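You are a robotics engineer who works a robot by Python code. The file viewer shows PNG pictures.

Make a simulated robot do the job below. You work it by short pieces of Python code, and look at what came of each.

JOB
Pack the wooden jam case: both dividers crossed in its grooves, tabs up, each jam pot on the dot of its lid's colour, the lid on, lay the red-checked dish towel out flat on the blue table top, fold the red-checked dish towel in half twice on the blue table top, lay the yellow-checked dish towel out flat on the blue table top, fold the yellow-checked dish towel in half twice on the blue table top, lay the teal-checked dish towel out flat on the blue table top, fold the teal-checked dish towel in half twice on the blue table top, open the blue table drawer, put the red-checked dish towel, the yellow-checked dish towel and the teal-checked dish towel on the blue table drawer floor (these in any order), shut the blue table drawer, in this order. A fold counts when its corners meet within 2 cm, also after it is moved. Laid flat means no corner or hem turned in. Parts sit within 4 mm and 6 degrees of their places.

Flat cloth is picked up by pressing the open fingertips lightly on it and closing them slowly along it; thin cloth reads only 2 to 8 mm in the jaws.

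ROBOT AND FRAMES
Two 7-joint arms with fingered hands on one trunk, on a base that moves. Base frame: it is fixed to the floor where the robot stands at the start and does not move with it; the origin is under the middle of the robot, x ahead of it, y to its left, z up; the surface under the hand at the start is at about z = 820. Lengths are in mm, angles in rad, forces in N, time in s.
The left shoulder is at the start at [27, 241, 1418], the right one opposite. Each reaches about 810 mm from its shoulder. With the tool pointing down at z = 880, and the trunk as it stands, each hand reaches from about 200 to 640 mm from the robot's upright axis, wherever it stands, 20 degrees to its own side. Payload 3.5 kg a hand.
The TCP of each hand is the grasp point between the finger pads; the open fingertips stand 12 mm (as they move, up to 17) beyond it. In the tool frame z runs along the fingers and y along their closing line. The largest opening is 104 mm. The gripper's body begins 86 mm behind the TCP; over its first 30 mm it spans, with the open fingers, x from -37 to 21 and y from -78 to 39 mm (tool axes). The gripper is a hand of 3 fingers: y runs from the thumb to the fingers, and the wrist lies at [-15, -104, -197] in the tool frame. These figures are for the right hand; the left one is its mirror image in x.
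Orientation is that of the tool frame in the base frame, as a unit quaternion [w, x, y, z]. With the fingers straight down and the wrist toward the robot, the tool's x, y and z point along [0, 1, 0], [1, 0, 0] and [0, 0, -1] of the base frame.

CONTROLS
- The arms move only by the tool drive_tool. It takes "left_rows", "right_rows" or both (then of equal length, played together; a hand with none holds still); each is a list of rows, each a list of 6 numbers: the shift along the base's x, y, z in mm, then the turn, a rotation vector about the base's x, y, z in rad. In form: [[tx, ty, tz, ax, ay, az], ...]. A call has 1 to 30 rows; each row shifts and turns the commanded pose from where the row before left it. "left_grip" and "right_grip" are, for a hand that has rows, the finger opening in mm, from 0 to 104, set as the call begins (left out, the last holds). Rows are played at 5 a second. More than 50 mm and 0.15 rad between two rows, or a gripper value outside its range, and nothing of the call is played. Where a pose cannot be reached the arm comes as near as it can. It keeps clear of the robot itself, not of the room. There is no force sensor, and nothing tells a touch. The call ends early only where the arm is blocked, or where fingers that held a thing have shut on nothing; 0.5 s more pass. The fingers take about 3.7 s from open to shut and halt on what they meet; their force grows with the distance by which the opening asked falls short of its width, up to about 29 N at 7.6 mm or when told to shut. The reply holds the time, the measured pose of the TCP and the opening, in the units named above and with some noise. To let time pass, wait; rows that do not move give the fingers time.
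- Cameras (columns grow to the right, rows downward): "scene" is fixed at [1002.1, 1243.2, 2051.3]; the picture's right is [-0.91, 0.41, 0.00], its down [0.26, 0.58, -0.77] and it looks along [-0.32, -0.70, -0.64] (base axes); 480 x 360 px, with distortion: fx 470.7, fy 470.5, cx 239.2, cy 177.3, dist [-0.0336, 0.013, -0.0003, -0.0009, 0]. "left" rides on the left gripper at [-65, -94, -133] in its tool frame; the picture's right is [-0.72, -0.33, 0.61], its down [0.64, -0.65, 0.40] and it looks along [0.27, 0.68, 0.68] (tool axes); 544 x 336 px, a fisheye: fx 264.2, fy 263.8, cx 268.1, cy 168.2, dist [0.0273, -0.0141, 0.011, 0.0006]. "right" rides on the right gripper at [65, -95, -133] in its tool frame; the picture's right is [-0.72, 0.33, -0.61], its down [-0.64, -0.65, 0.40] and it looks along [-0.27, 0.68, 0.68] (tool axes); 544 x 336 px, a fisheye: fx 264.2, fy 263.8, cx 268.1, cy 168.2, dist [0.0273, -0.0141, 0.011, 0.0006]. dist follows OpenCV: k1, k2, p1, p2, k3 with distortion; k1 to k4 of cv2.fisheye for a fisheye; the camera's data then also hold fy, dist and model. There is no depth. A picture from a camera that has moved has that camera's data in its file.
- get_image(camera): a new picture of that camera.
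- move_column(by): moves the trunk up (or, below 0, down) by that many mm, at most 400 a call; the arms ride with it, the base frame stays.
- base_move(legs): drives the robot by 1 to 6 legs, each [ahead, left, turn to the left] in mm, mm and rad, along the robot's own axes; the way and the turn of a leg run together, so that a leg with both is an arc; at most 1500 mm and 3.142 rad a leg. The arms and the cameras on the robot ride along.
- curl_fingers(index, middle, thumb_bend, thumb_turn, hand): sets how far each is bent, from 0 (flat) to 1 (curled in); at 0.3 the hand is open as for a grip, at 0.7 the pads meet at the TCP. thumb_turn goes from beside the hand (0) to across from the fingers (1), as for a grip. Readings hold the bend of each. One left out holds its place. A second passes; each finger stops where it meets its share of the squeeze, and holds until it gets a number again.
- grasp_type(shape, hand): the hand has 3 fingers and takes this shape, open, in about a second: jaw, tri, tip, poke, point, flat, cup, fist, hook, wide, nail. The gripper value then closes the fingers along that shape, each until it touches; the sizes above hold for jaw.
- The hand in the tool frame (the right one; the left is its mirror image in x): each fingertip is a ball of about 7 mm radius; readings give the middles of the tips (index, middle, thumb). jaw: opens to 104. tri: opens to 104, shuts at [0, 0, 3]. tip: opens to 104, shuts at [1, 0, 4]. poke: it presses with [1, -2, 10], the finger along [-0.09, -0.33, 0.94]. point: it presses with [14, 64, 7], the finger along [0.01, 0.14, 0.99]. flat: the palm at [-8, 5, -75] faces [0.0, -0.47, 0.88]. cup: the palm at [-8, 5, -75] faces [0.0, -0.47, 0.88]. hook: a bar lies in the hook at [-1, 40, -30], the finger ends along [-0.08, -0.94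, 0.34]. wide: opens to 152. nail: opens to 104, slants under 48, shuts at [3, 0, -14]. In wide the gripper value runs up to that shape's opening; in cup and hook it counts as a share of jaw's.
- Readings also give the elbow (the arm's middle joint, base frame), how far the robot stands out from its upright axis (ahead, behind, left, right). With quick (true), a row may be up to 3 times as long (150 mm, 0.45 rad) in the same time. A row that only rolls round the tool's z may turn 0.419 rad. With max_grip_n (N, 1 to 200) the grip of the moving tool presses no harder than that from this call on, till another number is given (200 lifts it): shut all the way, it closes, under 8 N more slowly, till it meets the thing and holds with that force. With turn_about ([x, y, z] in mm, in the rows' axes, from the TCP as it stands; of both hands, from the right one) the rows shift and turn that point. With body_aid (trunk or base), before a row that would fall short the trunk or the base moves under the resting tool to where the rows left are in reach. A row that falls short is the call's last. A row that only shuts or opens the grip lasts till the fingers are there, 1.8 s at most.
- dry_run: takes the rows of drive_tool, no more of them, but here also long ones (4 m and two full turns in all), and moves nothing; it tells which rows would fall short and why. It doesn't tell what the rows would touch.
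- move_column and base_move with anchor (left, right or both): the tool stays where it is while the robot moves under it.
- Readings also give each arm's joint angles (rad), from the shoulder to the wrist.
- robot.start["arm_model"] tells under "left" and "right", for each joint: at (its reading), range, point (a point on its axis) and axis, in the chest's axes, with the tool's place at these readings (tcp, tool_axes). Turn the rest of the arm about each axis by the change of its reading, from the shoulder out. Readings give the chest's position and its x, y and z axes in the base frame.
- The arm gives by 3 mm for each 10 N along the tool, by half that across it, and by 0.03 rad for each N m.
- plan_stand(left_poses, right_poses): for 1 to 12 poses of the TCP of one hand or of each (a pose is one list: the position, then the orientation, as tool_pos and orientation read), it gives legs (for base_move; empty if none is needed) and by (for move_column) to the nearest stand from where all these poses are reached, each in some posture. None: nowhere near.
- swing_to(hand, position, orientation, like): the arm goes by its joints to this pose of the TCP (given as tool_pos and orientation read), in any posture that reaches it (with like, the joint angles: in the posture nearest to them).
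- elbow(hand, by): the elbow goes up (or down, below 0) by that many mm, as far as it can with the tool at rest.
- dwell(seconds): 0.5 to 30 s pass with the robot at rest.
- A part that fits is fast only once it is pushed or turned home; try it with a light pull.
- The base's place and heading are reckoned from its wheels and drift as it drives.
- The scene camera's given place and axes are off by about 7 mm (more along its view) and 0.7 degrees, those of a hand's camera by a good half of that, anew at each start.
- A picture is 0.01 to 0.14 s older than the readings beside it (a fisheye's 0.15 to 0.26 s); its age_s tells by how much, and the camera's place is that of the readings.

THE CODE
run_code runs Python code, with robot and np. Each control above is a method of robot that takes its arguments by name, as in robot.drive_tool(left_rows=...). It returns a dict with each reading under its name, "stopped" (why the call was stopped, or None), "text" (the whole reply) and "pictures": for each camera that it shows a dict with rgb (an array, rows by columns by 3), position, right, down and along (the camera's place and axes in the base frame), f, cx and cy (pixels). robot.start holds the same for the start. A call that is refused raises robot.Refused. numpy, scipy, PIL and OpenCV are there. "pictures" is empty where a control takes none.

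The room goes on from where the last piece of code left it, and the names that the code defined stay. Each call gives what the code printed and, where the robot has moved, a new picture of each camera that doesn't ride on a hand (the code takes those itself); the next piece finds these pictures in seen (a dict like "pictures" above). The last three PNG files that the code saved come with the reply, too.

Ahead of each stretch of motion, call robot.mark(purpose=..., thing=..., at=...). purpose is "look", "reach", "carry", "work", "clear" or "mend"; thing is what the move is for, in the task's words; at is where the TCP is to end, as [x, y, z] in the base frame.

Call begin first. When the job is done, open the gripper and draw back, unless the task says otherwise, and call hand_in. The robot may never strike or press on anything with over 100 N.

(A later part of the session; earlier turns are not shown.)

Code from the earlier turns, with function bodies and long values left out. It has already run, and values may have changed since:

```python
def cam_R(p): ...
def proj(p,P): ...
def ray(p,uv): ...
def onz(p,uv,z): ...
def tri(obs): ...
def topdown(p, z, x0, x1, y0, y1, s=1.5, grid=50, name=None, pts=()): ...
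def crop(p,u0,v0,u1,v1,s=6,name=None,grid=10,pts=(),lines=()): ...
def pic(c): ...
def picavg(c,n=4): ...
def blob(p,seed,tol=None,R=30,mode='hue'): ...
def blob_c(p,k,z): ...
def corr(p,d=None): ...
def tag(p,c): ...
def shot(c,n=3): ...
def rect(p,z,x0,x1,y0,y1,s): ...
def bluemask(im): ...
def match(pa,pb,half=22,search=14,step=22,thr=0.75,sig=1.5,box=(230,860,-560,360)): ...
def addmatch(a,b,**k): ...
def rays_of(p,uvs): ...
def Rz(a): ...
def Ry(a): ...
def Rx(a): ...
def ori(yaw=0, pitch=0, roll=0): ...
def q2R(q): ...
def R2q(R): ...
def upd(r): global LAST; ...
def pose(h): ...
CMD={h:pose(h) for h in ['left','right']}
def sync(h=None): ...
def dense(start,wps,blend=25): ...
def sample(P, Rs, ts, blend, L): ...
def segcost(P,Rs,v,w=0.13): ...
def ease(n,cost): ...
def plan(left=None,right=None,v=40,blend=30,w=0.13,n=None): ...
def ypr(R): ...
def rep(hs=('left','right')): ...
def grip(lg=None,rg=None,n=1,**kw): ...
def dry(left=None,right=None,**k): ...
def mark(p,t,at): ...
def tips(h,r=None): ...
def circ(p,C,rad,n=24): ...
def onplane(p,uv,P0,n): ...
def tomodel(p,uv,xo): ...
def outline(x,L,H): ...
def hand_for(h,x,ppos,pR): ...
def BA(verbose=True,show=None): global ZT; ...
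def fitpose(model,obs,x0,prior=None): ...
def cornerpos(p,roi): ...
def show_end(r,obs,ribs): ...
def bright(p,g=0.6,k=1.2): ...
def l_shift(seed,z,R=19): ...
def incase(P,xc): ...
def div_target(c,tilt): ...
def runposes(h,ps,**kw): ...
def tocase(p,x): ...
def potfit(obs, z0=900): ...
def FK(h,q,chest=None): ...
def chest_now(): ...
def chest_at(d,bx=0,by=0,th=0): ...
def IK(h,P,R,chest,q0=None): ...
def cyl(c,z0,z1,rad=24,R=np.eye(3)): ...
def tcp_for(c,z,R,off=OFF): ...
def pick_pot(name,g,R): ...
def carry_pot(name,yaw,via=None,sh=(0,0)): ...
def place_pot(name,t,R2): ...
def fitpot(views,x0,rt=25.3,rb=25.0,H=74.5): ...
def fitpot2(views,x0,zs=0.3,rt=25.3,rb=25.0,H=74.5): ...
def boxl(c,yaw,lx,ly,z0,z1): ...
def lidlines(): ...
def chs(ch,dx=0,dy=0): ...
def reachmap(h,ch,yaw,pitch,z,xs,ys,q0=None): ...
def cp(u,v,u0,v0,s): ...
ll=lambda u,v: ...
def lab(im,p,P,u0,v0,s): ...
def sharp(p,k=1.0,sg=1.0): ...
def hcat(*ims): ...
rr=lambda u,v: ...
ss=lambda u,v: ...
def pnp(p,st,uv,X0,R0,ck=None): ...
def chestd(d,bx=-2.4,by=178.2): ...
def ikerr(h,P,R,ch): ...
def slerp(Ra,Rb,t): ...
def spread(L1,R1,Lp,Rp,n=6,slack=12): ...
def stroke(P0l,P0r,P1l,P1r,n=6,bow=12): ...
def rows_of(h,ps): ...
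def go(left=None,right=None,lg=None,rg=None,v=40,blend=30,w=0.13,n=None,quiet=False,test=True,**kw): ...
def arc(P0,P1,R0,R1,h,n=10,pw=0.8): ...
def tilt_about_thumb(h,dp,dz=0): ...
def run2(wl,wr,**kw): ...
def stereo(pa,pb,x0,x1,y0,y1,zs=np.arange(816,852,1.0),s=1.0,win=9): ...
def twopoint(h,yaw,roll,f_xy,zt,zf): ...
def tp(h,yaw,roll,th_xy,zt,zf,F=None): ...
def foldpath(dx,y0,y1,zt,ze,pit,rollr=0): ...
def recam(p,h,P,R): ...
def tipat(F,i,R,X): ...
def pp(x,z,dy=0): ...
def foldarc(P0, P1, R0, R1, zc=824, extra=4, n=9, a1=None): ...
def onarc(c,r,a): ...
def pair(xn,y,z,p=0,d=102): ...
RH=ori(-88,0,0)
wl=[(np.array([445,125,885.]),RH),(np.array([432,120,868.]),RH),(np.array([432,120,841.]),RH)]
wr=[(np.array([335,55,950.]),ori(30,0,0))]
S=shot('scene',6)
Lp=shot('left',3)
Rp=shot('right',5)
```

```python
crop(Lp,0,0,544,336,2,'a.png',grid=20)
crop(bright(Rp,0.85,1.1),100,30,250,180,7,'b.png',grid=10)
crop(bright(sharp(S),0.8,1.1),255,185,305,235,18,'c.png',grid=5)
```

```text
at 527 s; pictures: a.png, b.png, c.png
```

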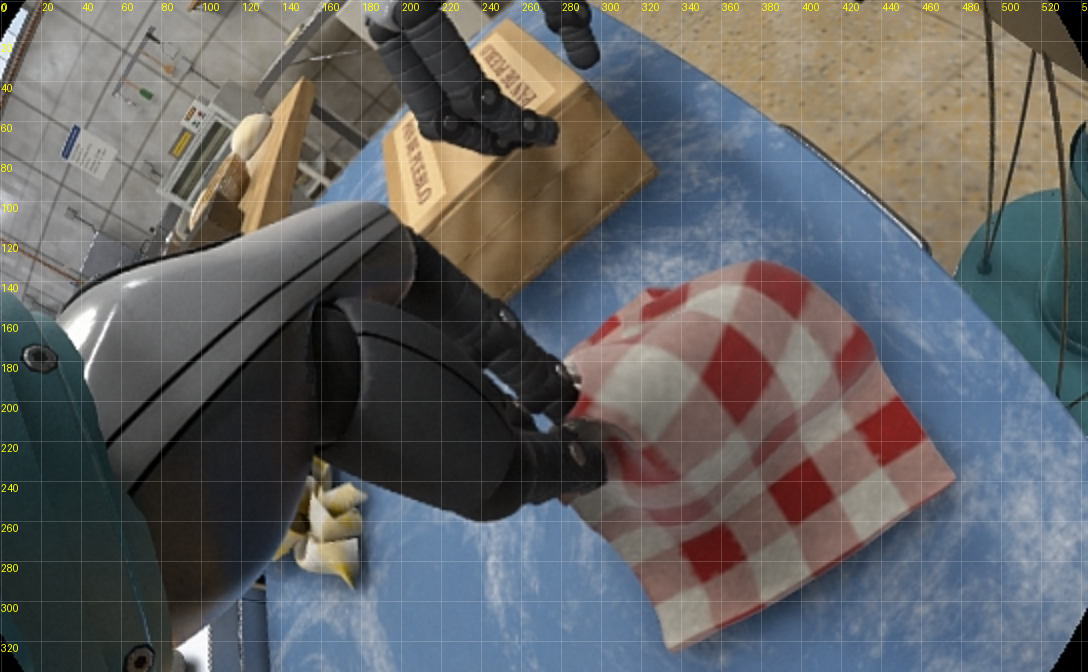

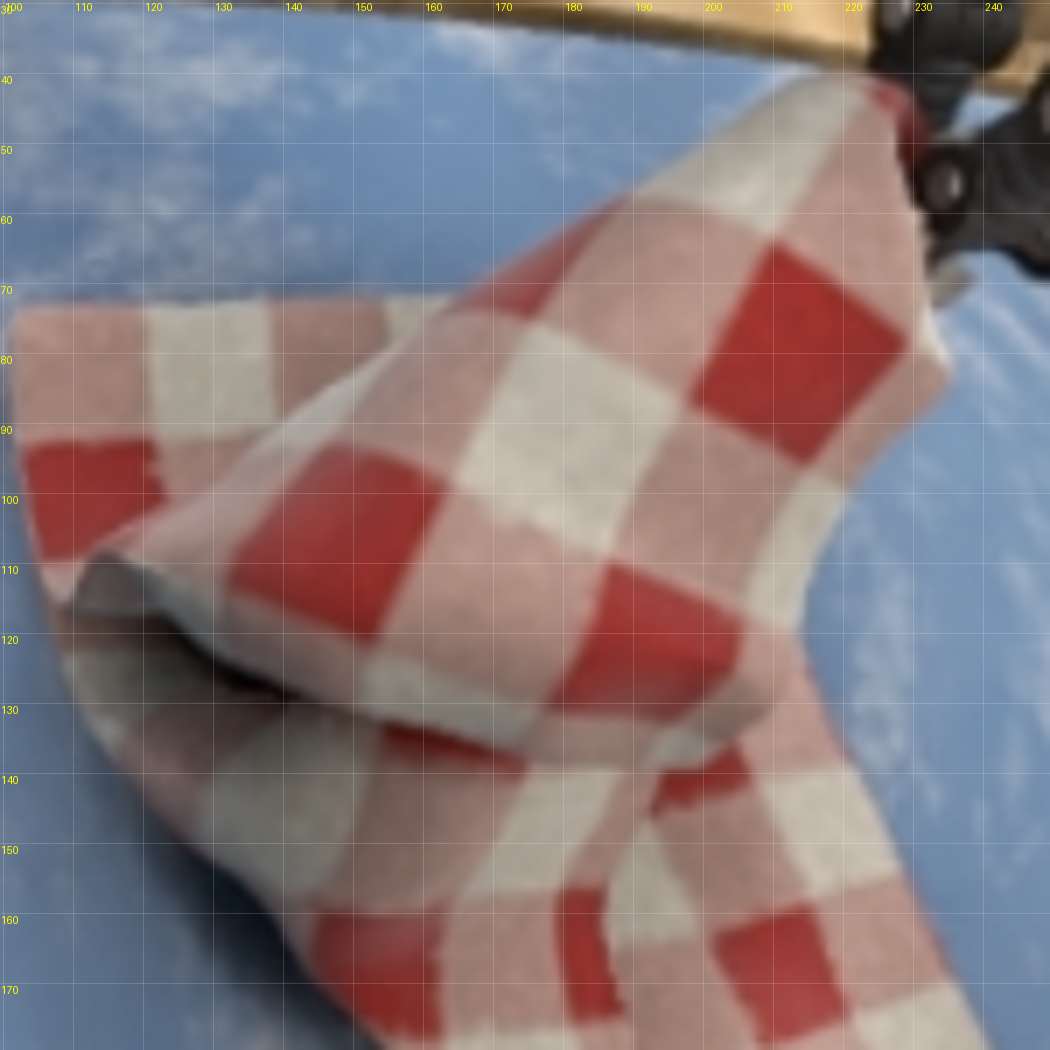

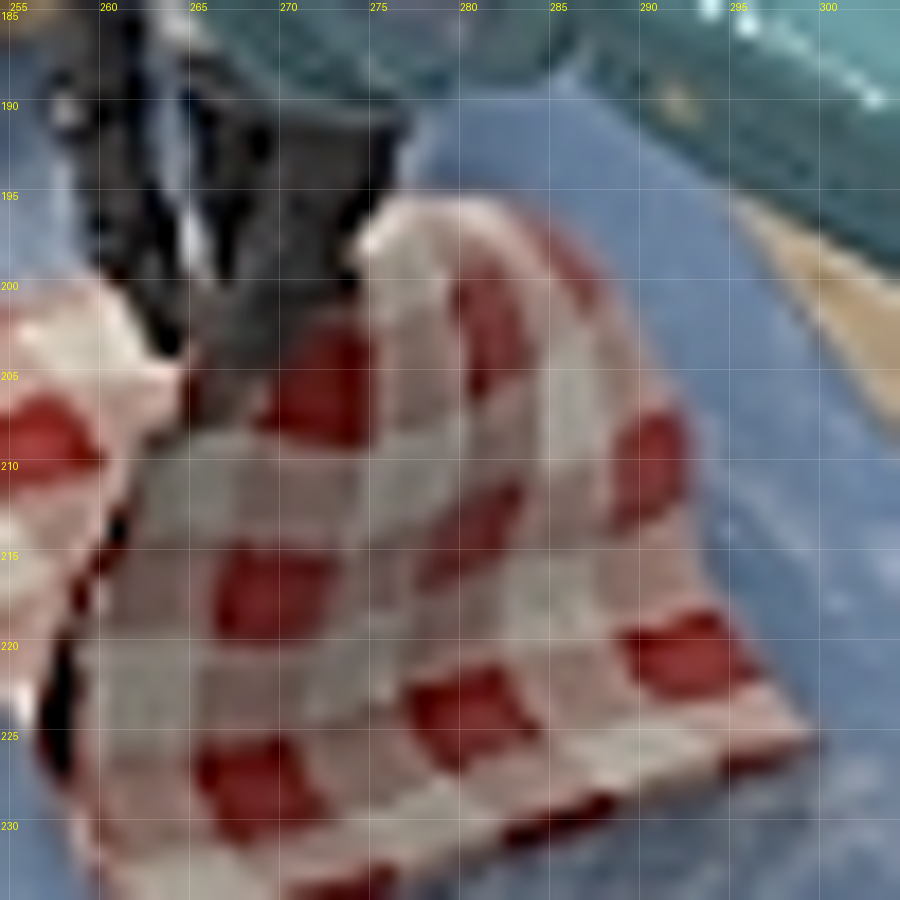

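```python
mark('mend','red-checked dish towel',[432,102,848])
wl=[(np.array([424,160,905.]),RH),(np.array([430,125,872.]),RH),(np.array([432,100,848.]),RH)]
wr=[(np.array([318,70,925.]),ori(75,0,0))]
go(left=wl,right=wr,v=15,blend=8)
S=shot('scene',6); Lp=shot('left',3); Rp=shot('right',5)
topdown(Lp,824,270,480,30,240,5,grid=10,name='a.png')
topdown(Rp,824,270,480,30,240,5,grid=10,name='b.png')
crop(Rp,60,60,360,336,4,'c.png',grid=20)
```

```text
t 530.0 rows 11 stopped None
left [431.2 100.3 848.7] [-88.1  -0.1   0.1] w 0.0 err [-0.8  0.3  0.7] [ 0.1 -0.1 -0.1] q [1.55, 0.11, -1.47, 1.14, 1.7, -1.0, -0.63] elb [272.0, 426.0, 1059.0]
right [317.8  69.9 924.7] [74.9  0.1  0. ] w 36.1 err [-0.2 -0.1 -0.3] [ 0.1 -0.  -0.1] q [1.66, 0.93, -1.45, 2.15, 1.61, -0.99, -0.12] elb [181.0, -286.0, 1104.0]
at 530 s; pictures: scene, a.png, b.png, c.png
```

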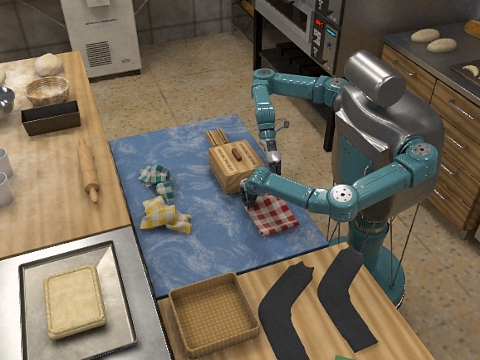

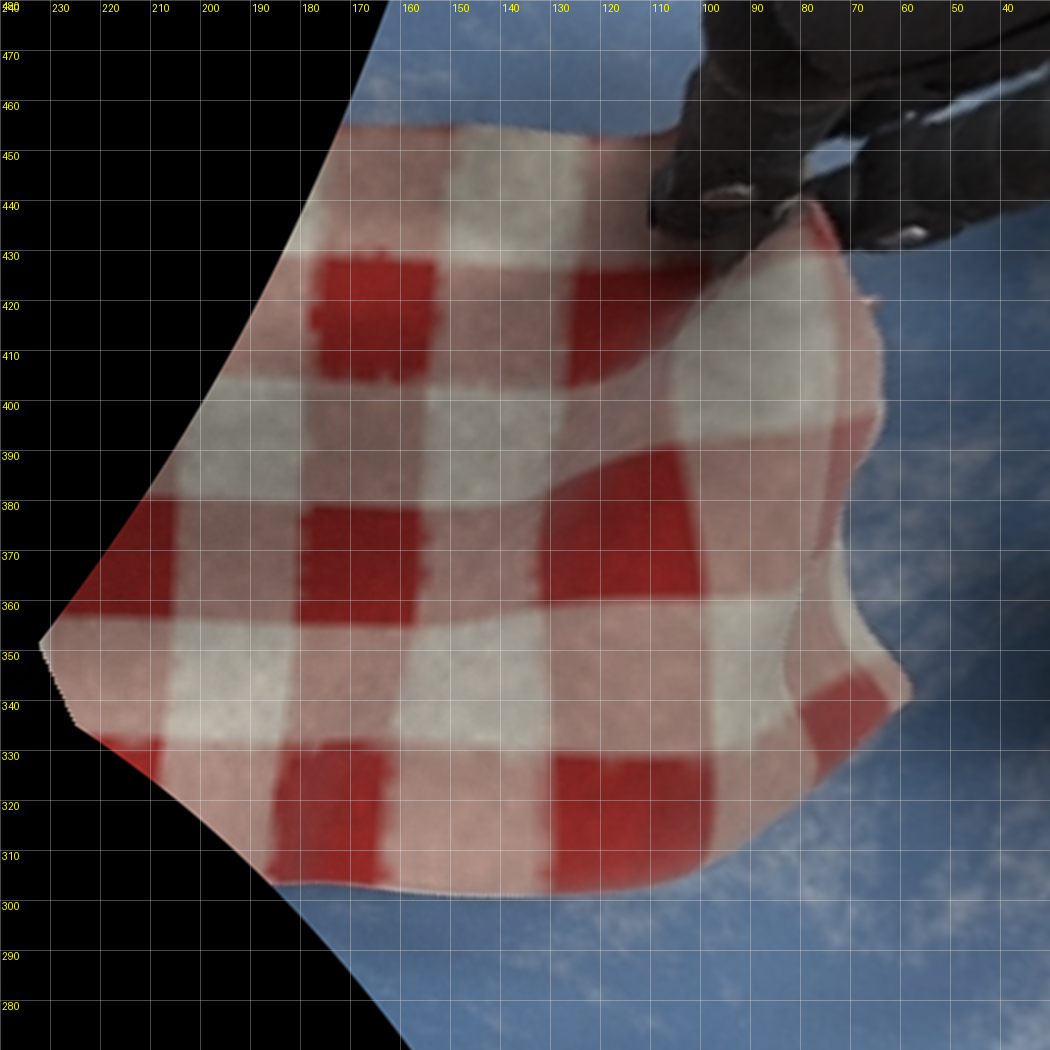

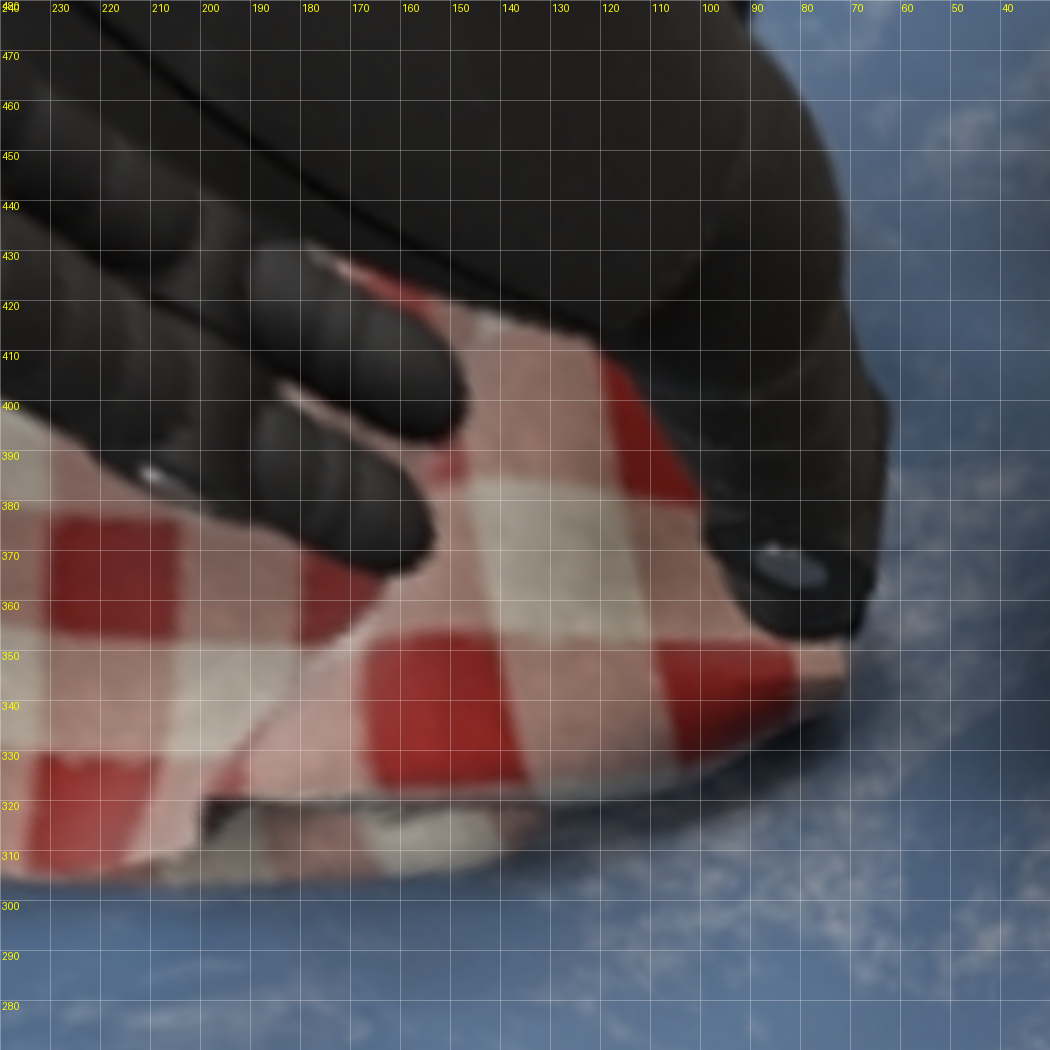

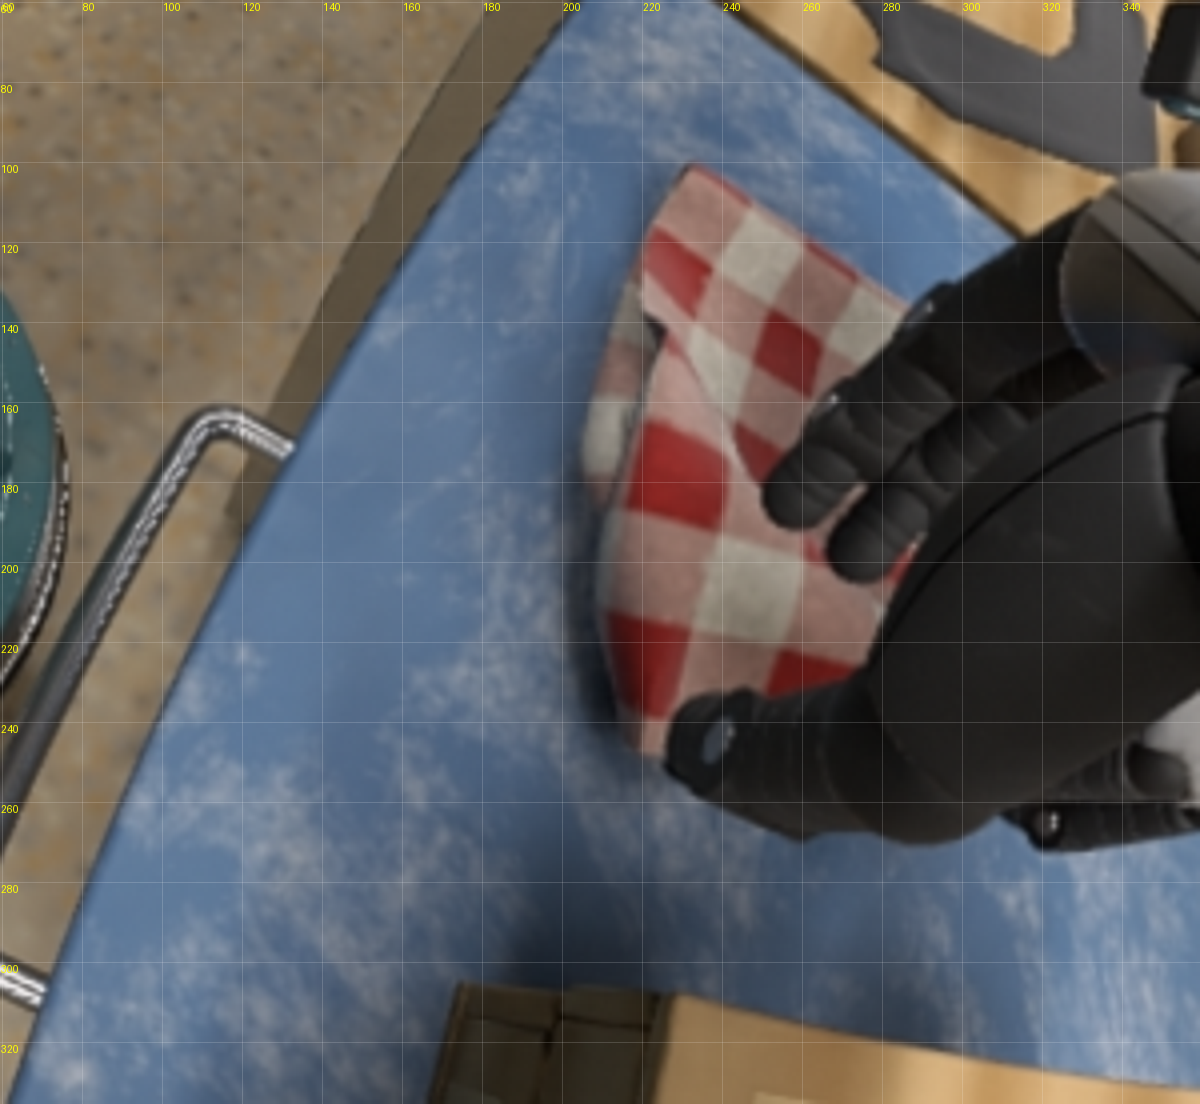

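```python
RT=ori(0,1,0)
mark('mend','red-checked dish towel',[338,80,832])
wr=[(np.array([332,80,895.]),slerp(CMD['right'][1],RT,.7)),(np.array([337,80,868.]),RT),(np.array([337,80,832.]),RT)]
go(right=wr,v=16,blend=8)
print(tips('right').round(1))
Lp=shot('left',3); Rp=shot('right',3)
crop(Lp,200,60,460,280,4,'a.png',grid=20)
crop(Rp,150,100,390,300,4,'b.png',grid=20)
```

```text
t 533.2 rows 14 stopped None
right [336.   80.3 832.3] [-0.   1.2  0.2] w 36.1 err [-1.   0.3  0.3] [ 0.2 -0.2  0. ] q [1.44, 0.63, -1.61, 2.28, 0.55, -1.62, 1.64] elb [225.0, -215.0, 1037.0]
[[359.7  85.8 828.9]
 [362.2  69.4 828.5]
 [309.7  80.7 827.9]]
at 533 s; pictures: scene, a.png, b.png
```

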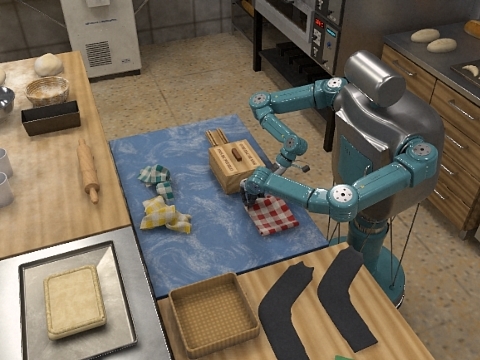

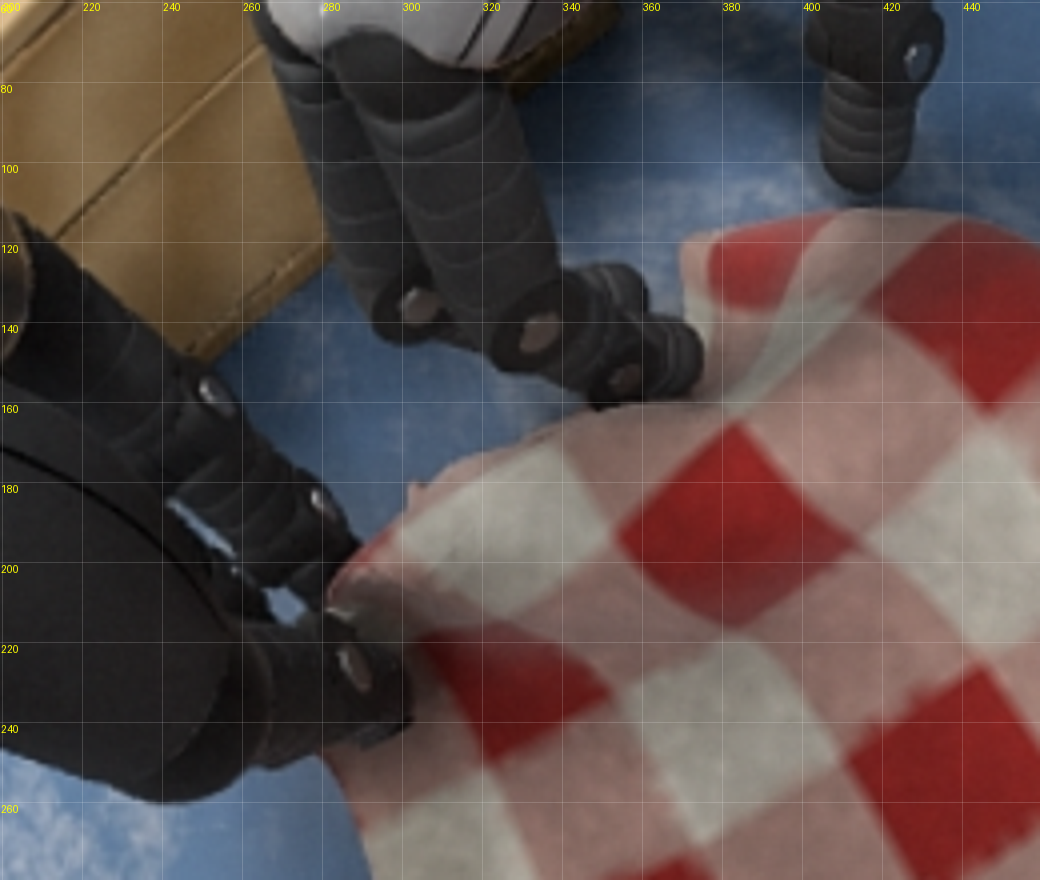

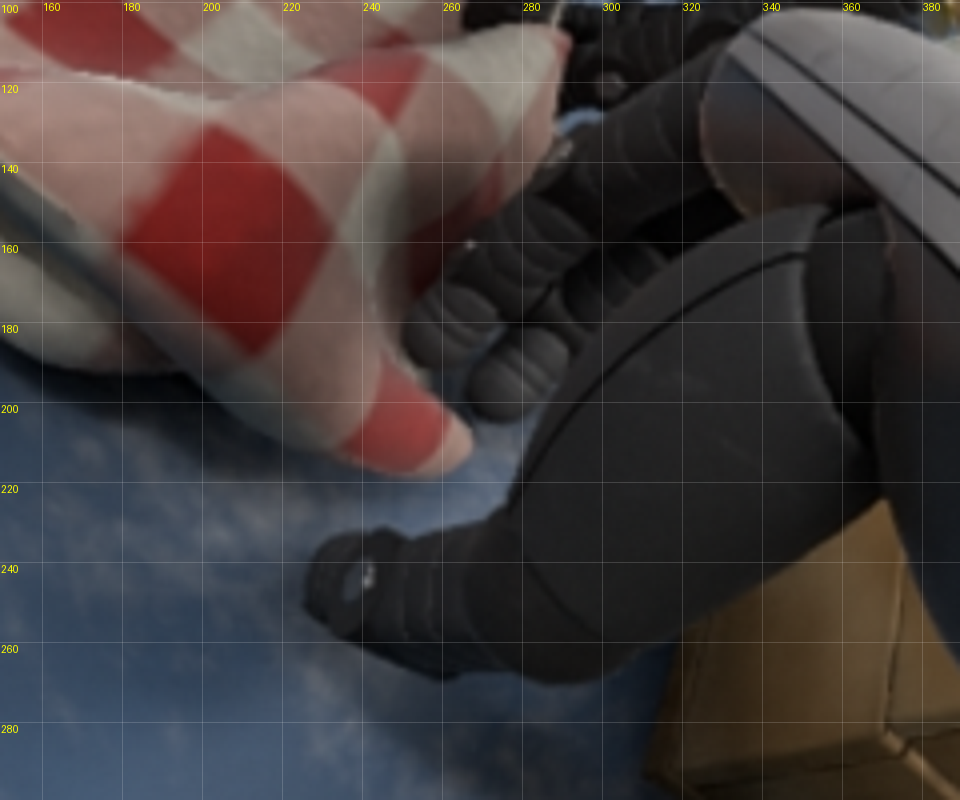

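```python
go(right=[(np.array([337,86,833.]),RT)],v=6,quiet=True)
grip(rg=0,n=1,max_grip_n=26)
print(tips('right').round(1))
RTv=ori(0,0,-25)
wl=[(np.array([433,125,890.]),RH),(np.array([436,200,1000.]),RH),(np.array([438,170,1130.]),RH),(np.array([438,100,1215.]),RH)]
wr=[(np.array([336,112,882.]),RT),(np.array([334,196,1010.]),ori(0,0,-15)),(np.array([332,172,1152.]),RTv),(np.array([332,104,1238.]),RTv)]
r=dry(left=wl,right=wr,v=28,blend=25)
```

```text
t 536.4 stopped None [('right', 0.0, [336.6, 85.5, 833.0])]
[[339.8  91.3 829.1]
 [331.1  73.6 831.5]
 [329.7  84.3 830.2]]
18 left hand would fall short: row 17, 18 (row 17: the arm is stretched; short by 10.0 mm and 0.0 rad; the last pose is in reach with the trunk moved by 100.0 mm; with body_aid the robot looks for a place from which the rows are in reach)
left fingertips at the last pose, as now bent (base frame): [[431.0, 95.0, 1211.0], [449.0, 100.0, 1211.0], [437.0, 111.0, 1212.0]]
right fingertips at the last pose, as now bent (base frame): [[334.0, 108.0, 1232.0], [326.0, 93.0, 1241.0], [324.0, 102.0, 1235.0]]
at 536 s; pictures: scene
```

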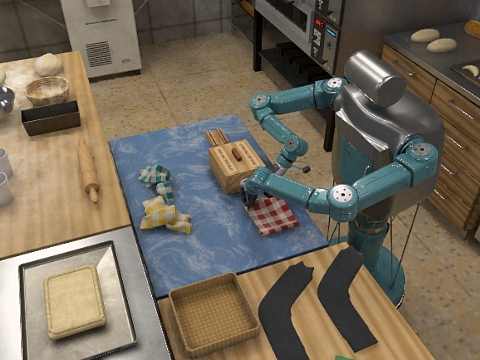

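```python
wl=[(np.array([433,125,890.]),RH),(np.array([434,195,1000.]),RH),(np.array([430,170,1120.]),RH),(np.array([426,110,1198.]),RH)]
wr=[(np.array([336,112,882.]),RT),(np.array([334,192,1015.]),ori(0,0,-15)),(np.array([329,174,1148.]),RTv),(np.array([325,114,1230.]),RTv)]
mark('mend','red-checked dish towel',[325,114,1230])
try: go(left=wl,right=wr,v=26,blend=25)
except Exception as e: print(e)
S=shot('scene',6); Lp=shot('left',3); Rp=shot('right',3)
crop(bright(sharp(S),0.8,1.1),220,80,340,230,8,'a.png',grid=10)
crop(Lp,0,0,544,336,2,'b.png',grid=20)
crop(Rp,0,0,544,336,2,'c.png',grid=20)
```

```text
t 540.6 rows 19 stopped None
left [ 424.2  109.9 1200.4] [-88.1  -0.    0. ] w 0.0 err [-1.8 -0.1  2.4] [ 0.   0.  -0.1] q [2.24, -0.12, -1.29, 0.55, 2.09, -1.58, -0.68] elb [238.0, 359.0, 1262.0]
right [ 324.7  113.7 1229.7] [ -0.1  -0.1 -25. ] w 0.0 err [-0.3 -0.3 -0.3] [ 0.   0.1 -0.1] q [2.68, 0.18, -1.62, 1.57, 1.72, -1.91, 1.1] elb [164.0, -85.0, 1361.0]
at 542 s; pictures: scene, a.png, b.png, c.png
```

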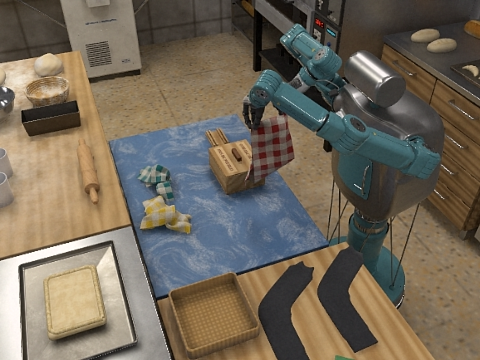

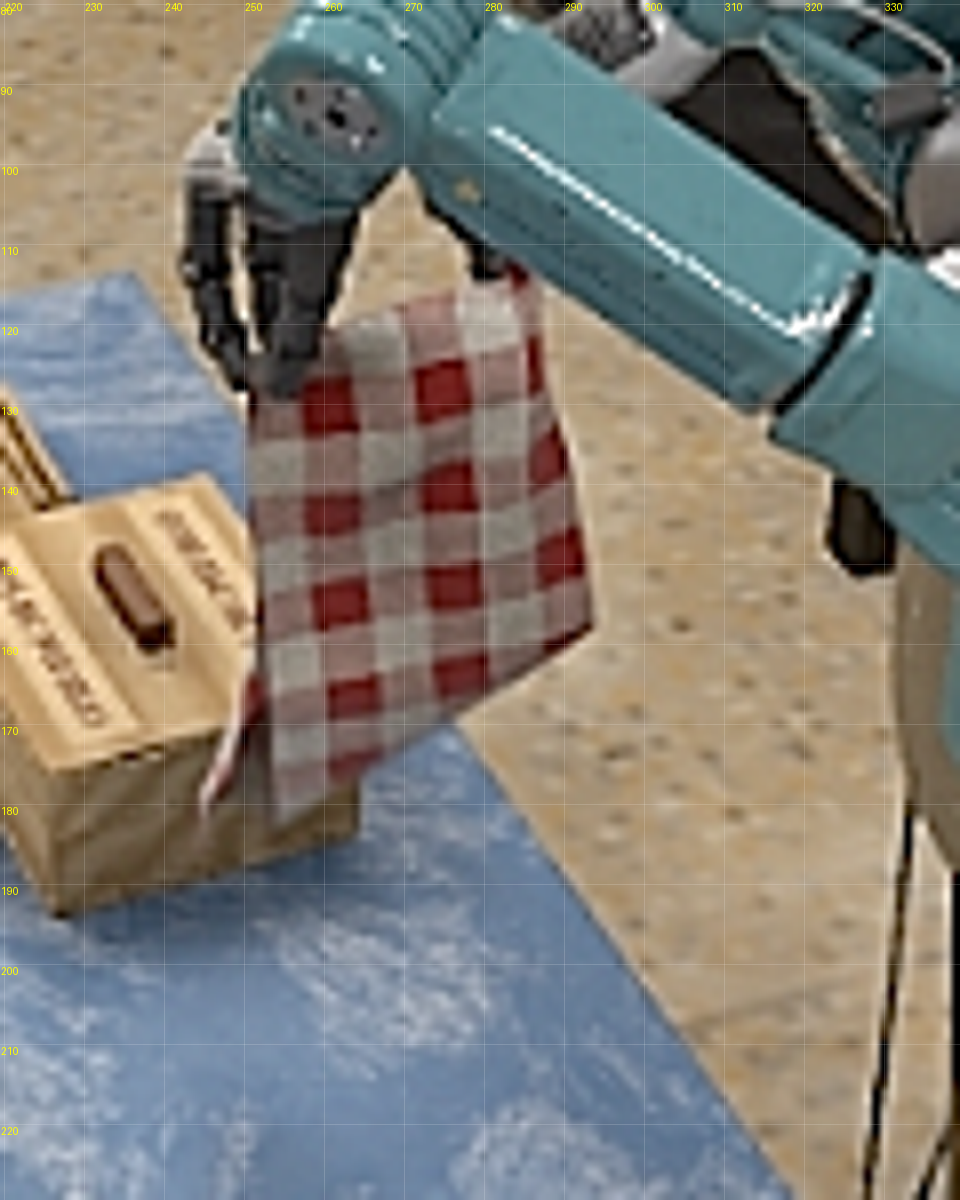

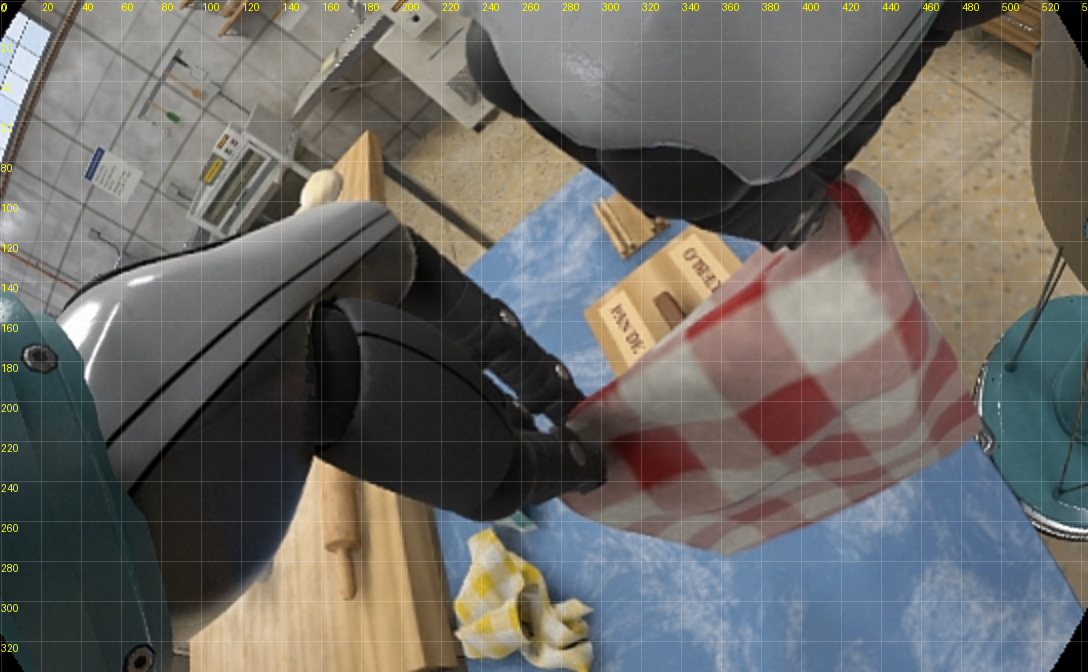

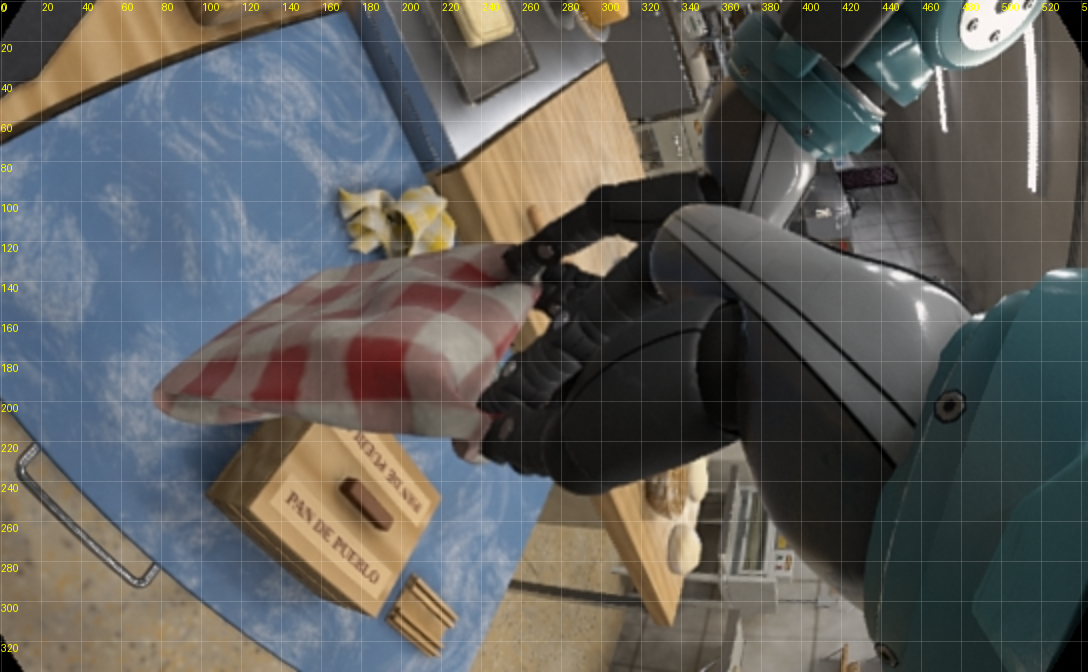

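```python
mark('mend','red-checked dish towel',[440,215,1185])
grip(lg=45)
robot.dwell(seconds=0.6)
S=shot('scene',6); Lp=shot('left',3); Rp=shot('right',3)
crop(bright(sharp(S),0.8,1.1),220,80,340,230,8,'a.png',grid=10)
crop(Lp,0,0,544,336,2,'b.png',grid=20)
crop(Rp,0,0,544,336,2,'c.png',grid=20)
```

```text
t 543.6 stopped None [('left', 46.0, [425.4, 110.2, 1199.0])]
at 546 s; pictures: scene, a.png, b.png, c.png
```

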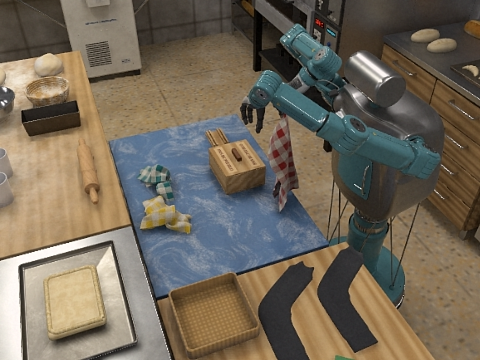

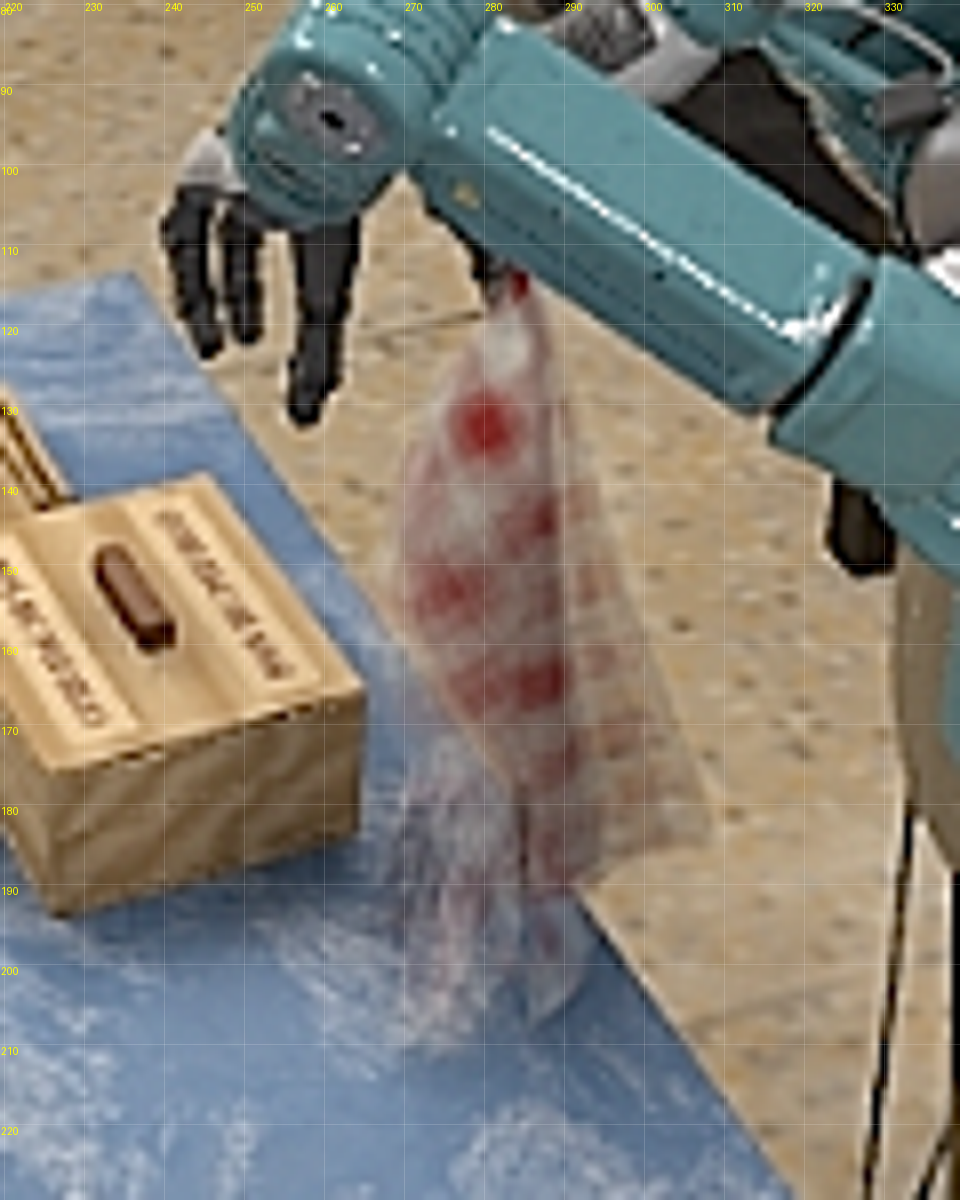

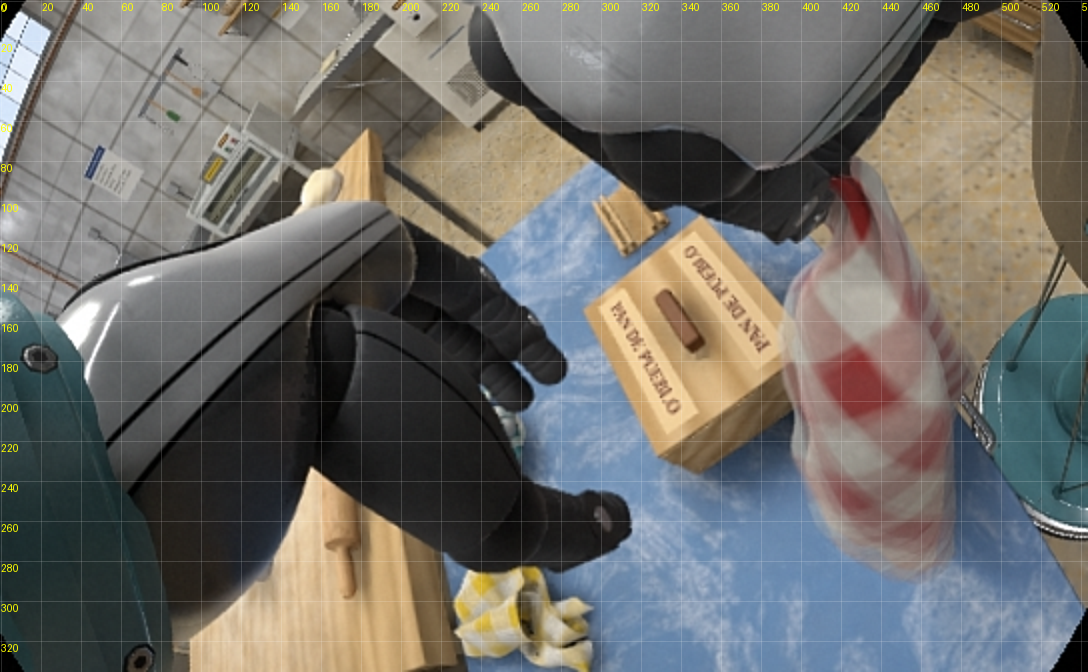

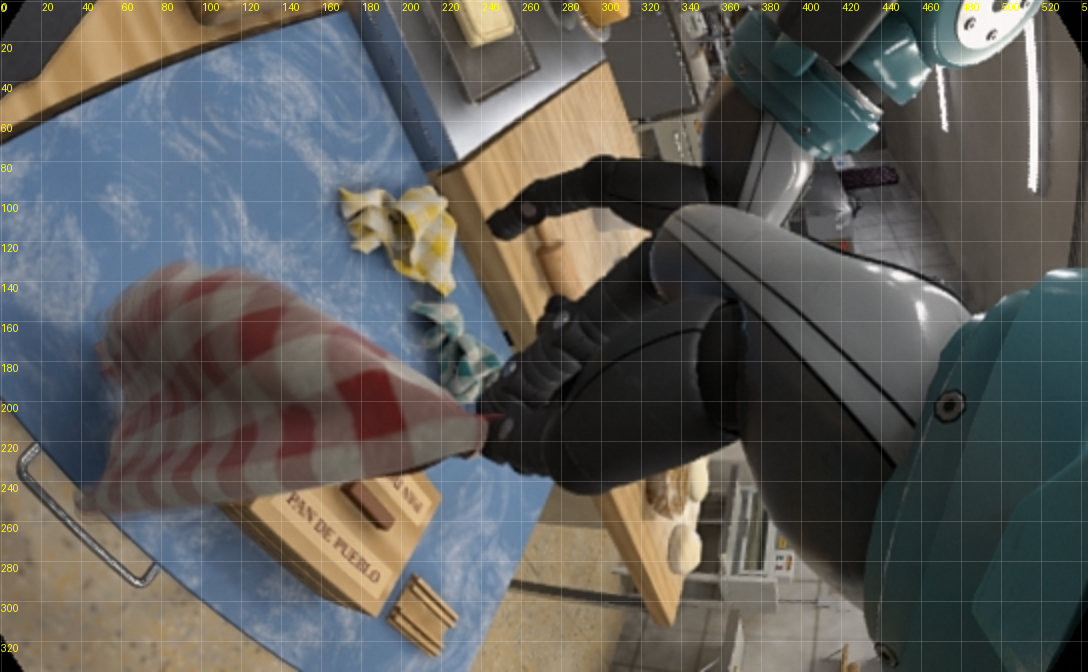

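```python
upd(robot.dwell(seconds=3))
S=shot('scene',1); Lp=shot('left',1); Rp=shot('right',1)
crop(bright(sharp(S),0.8,1.1),240,95,330,230,9,'a.png',grid=10)
crop(Lp,300,40,544,336,4,'b.png',grid=20)
crop(Rp,0,80,300,336,4,'c.png',grid=20)
```

```text
at 550 s; pictures: scene, a.png, b.png, c.png
```

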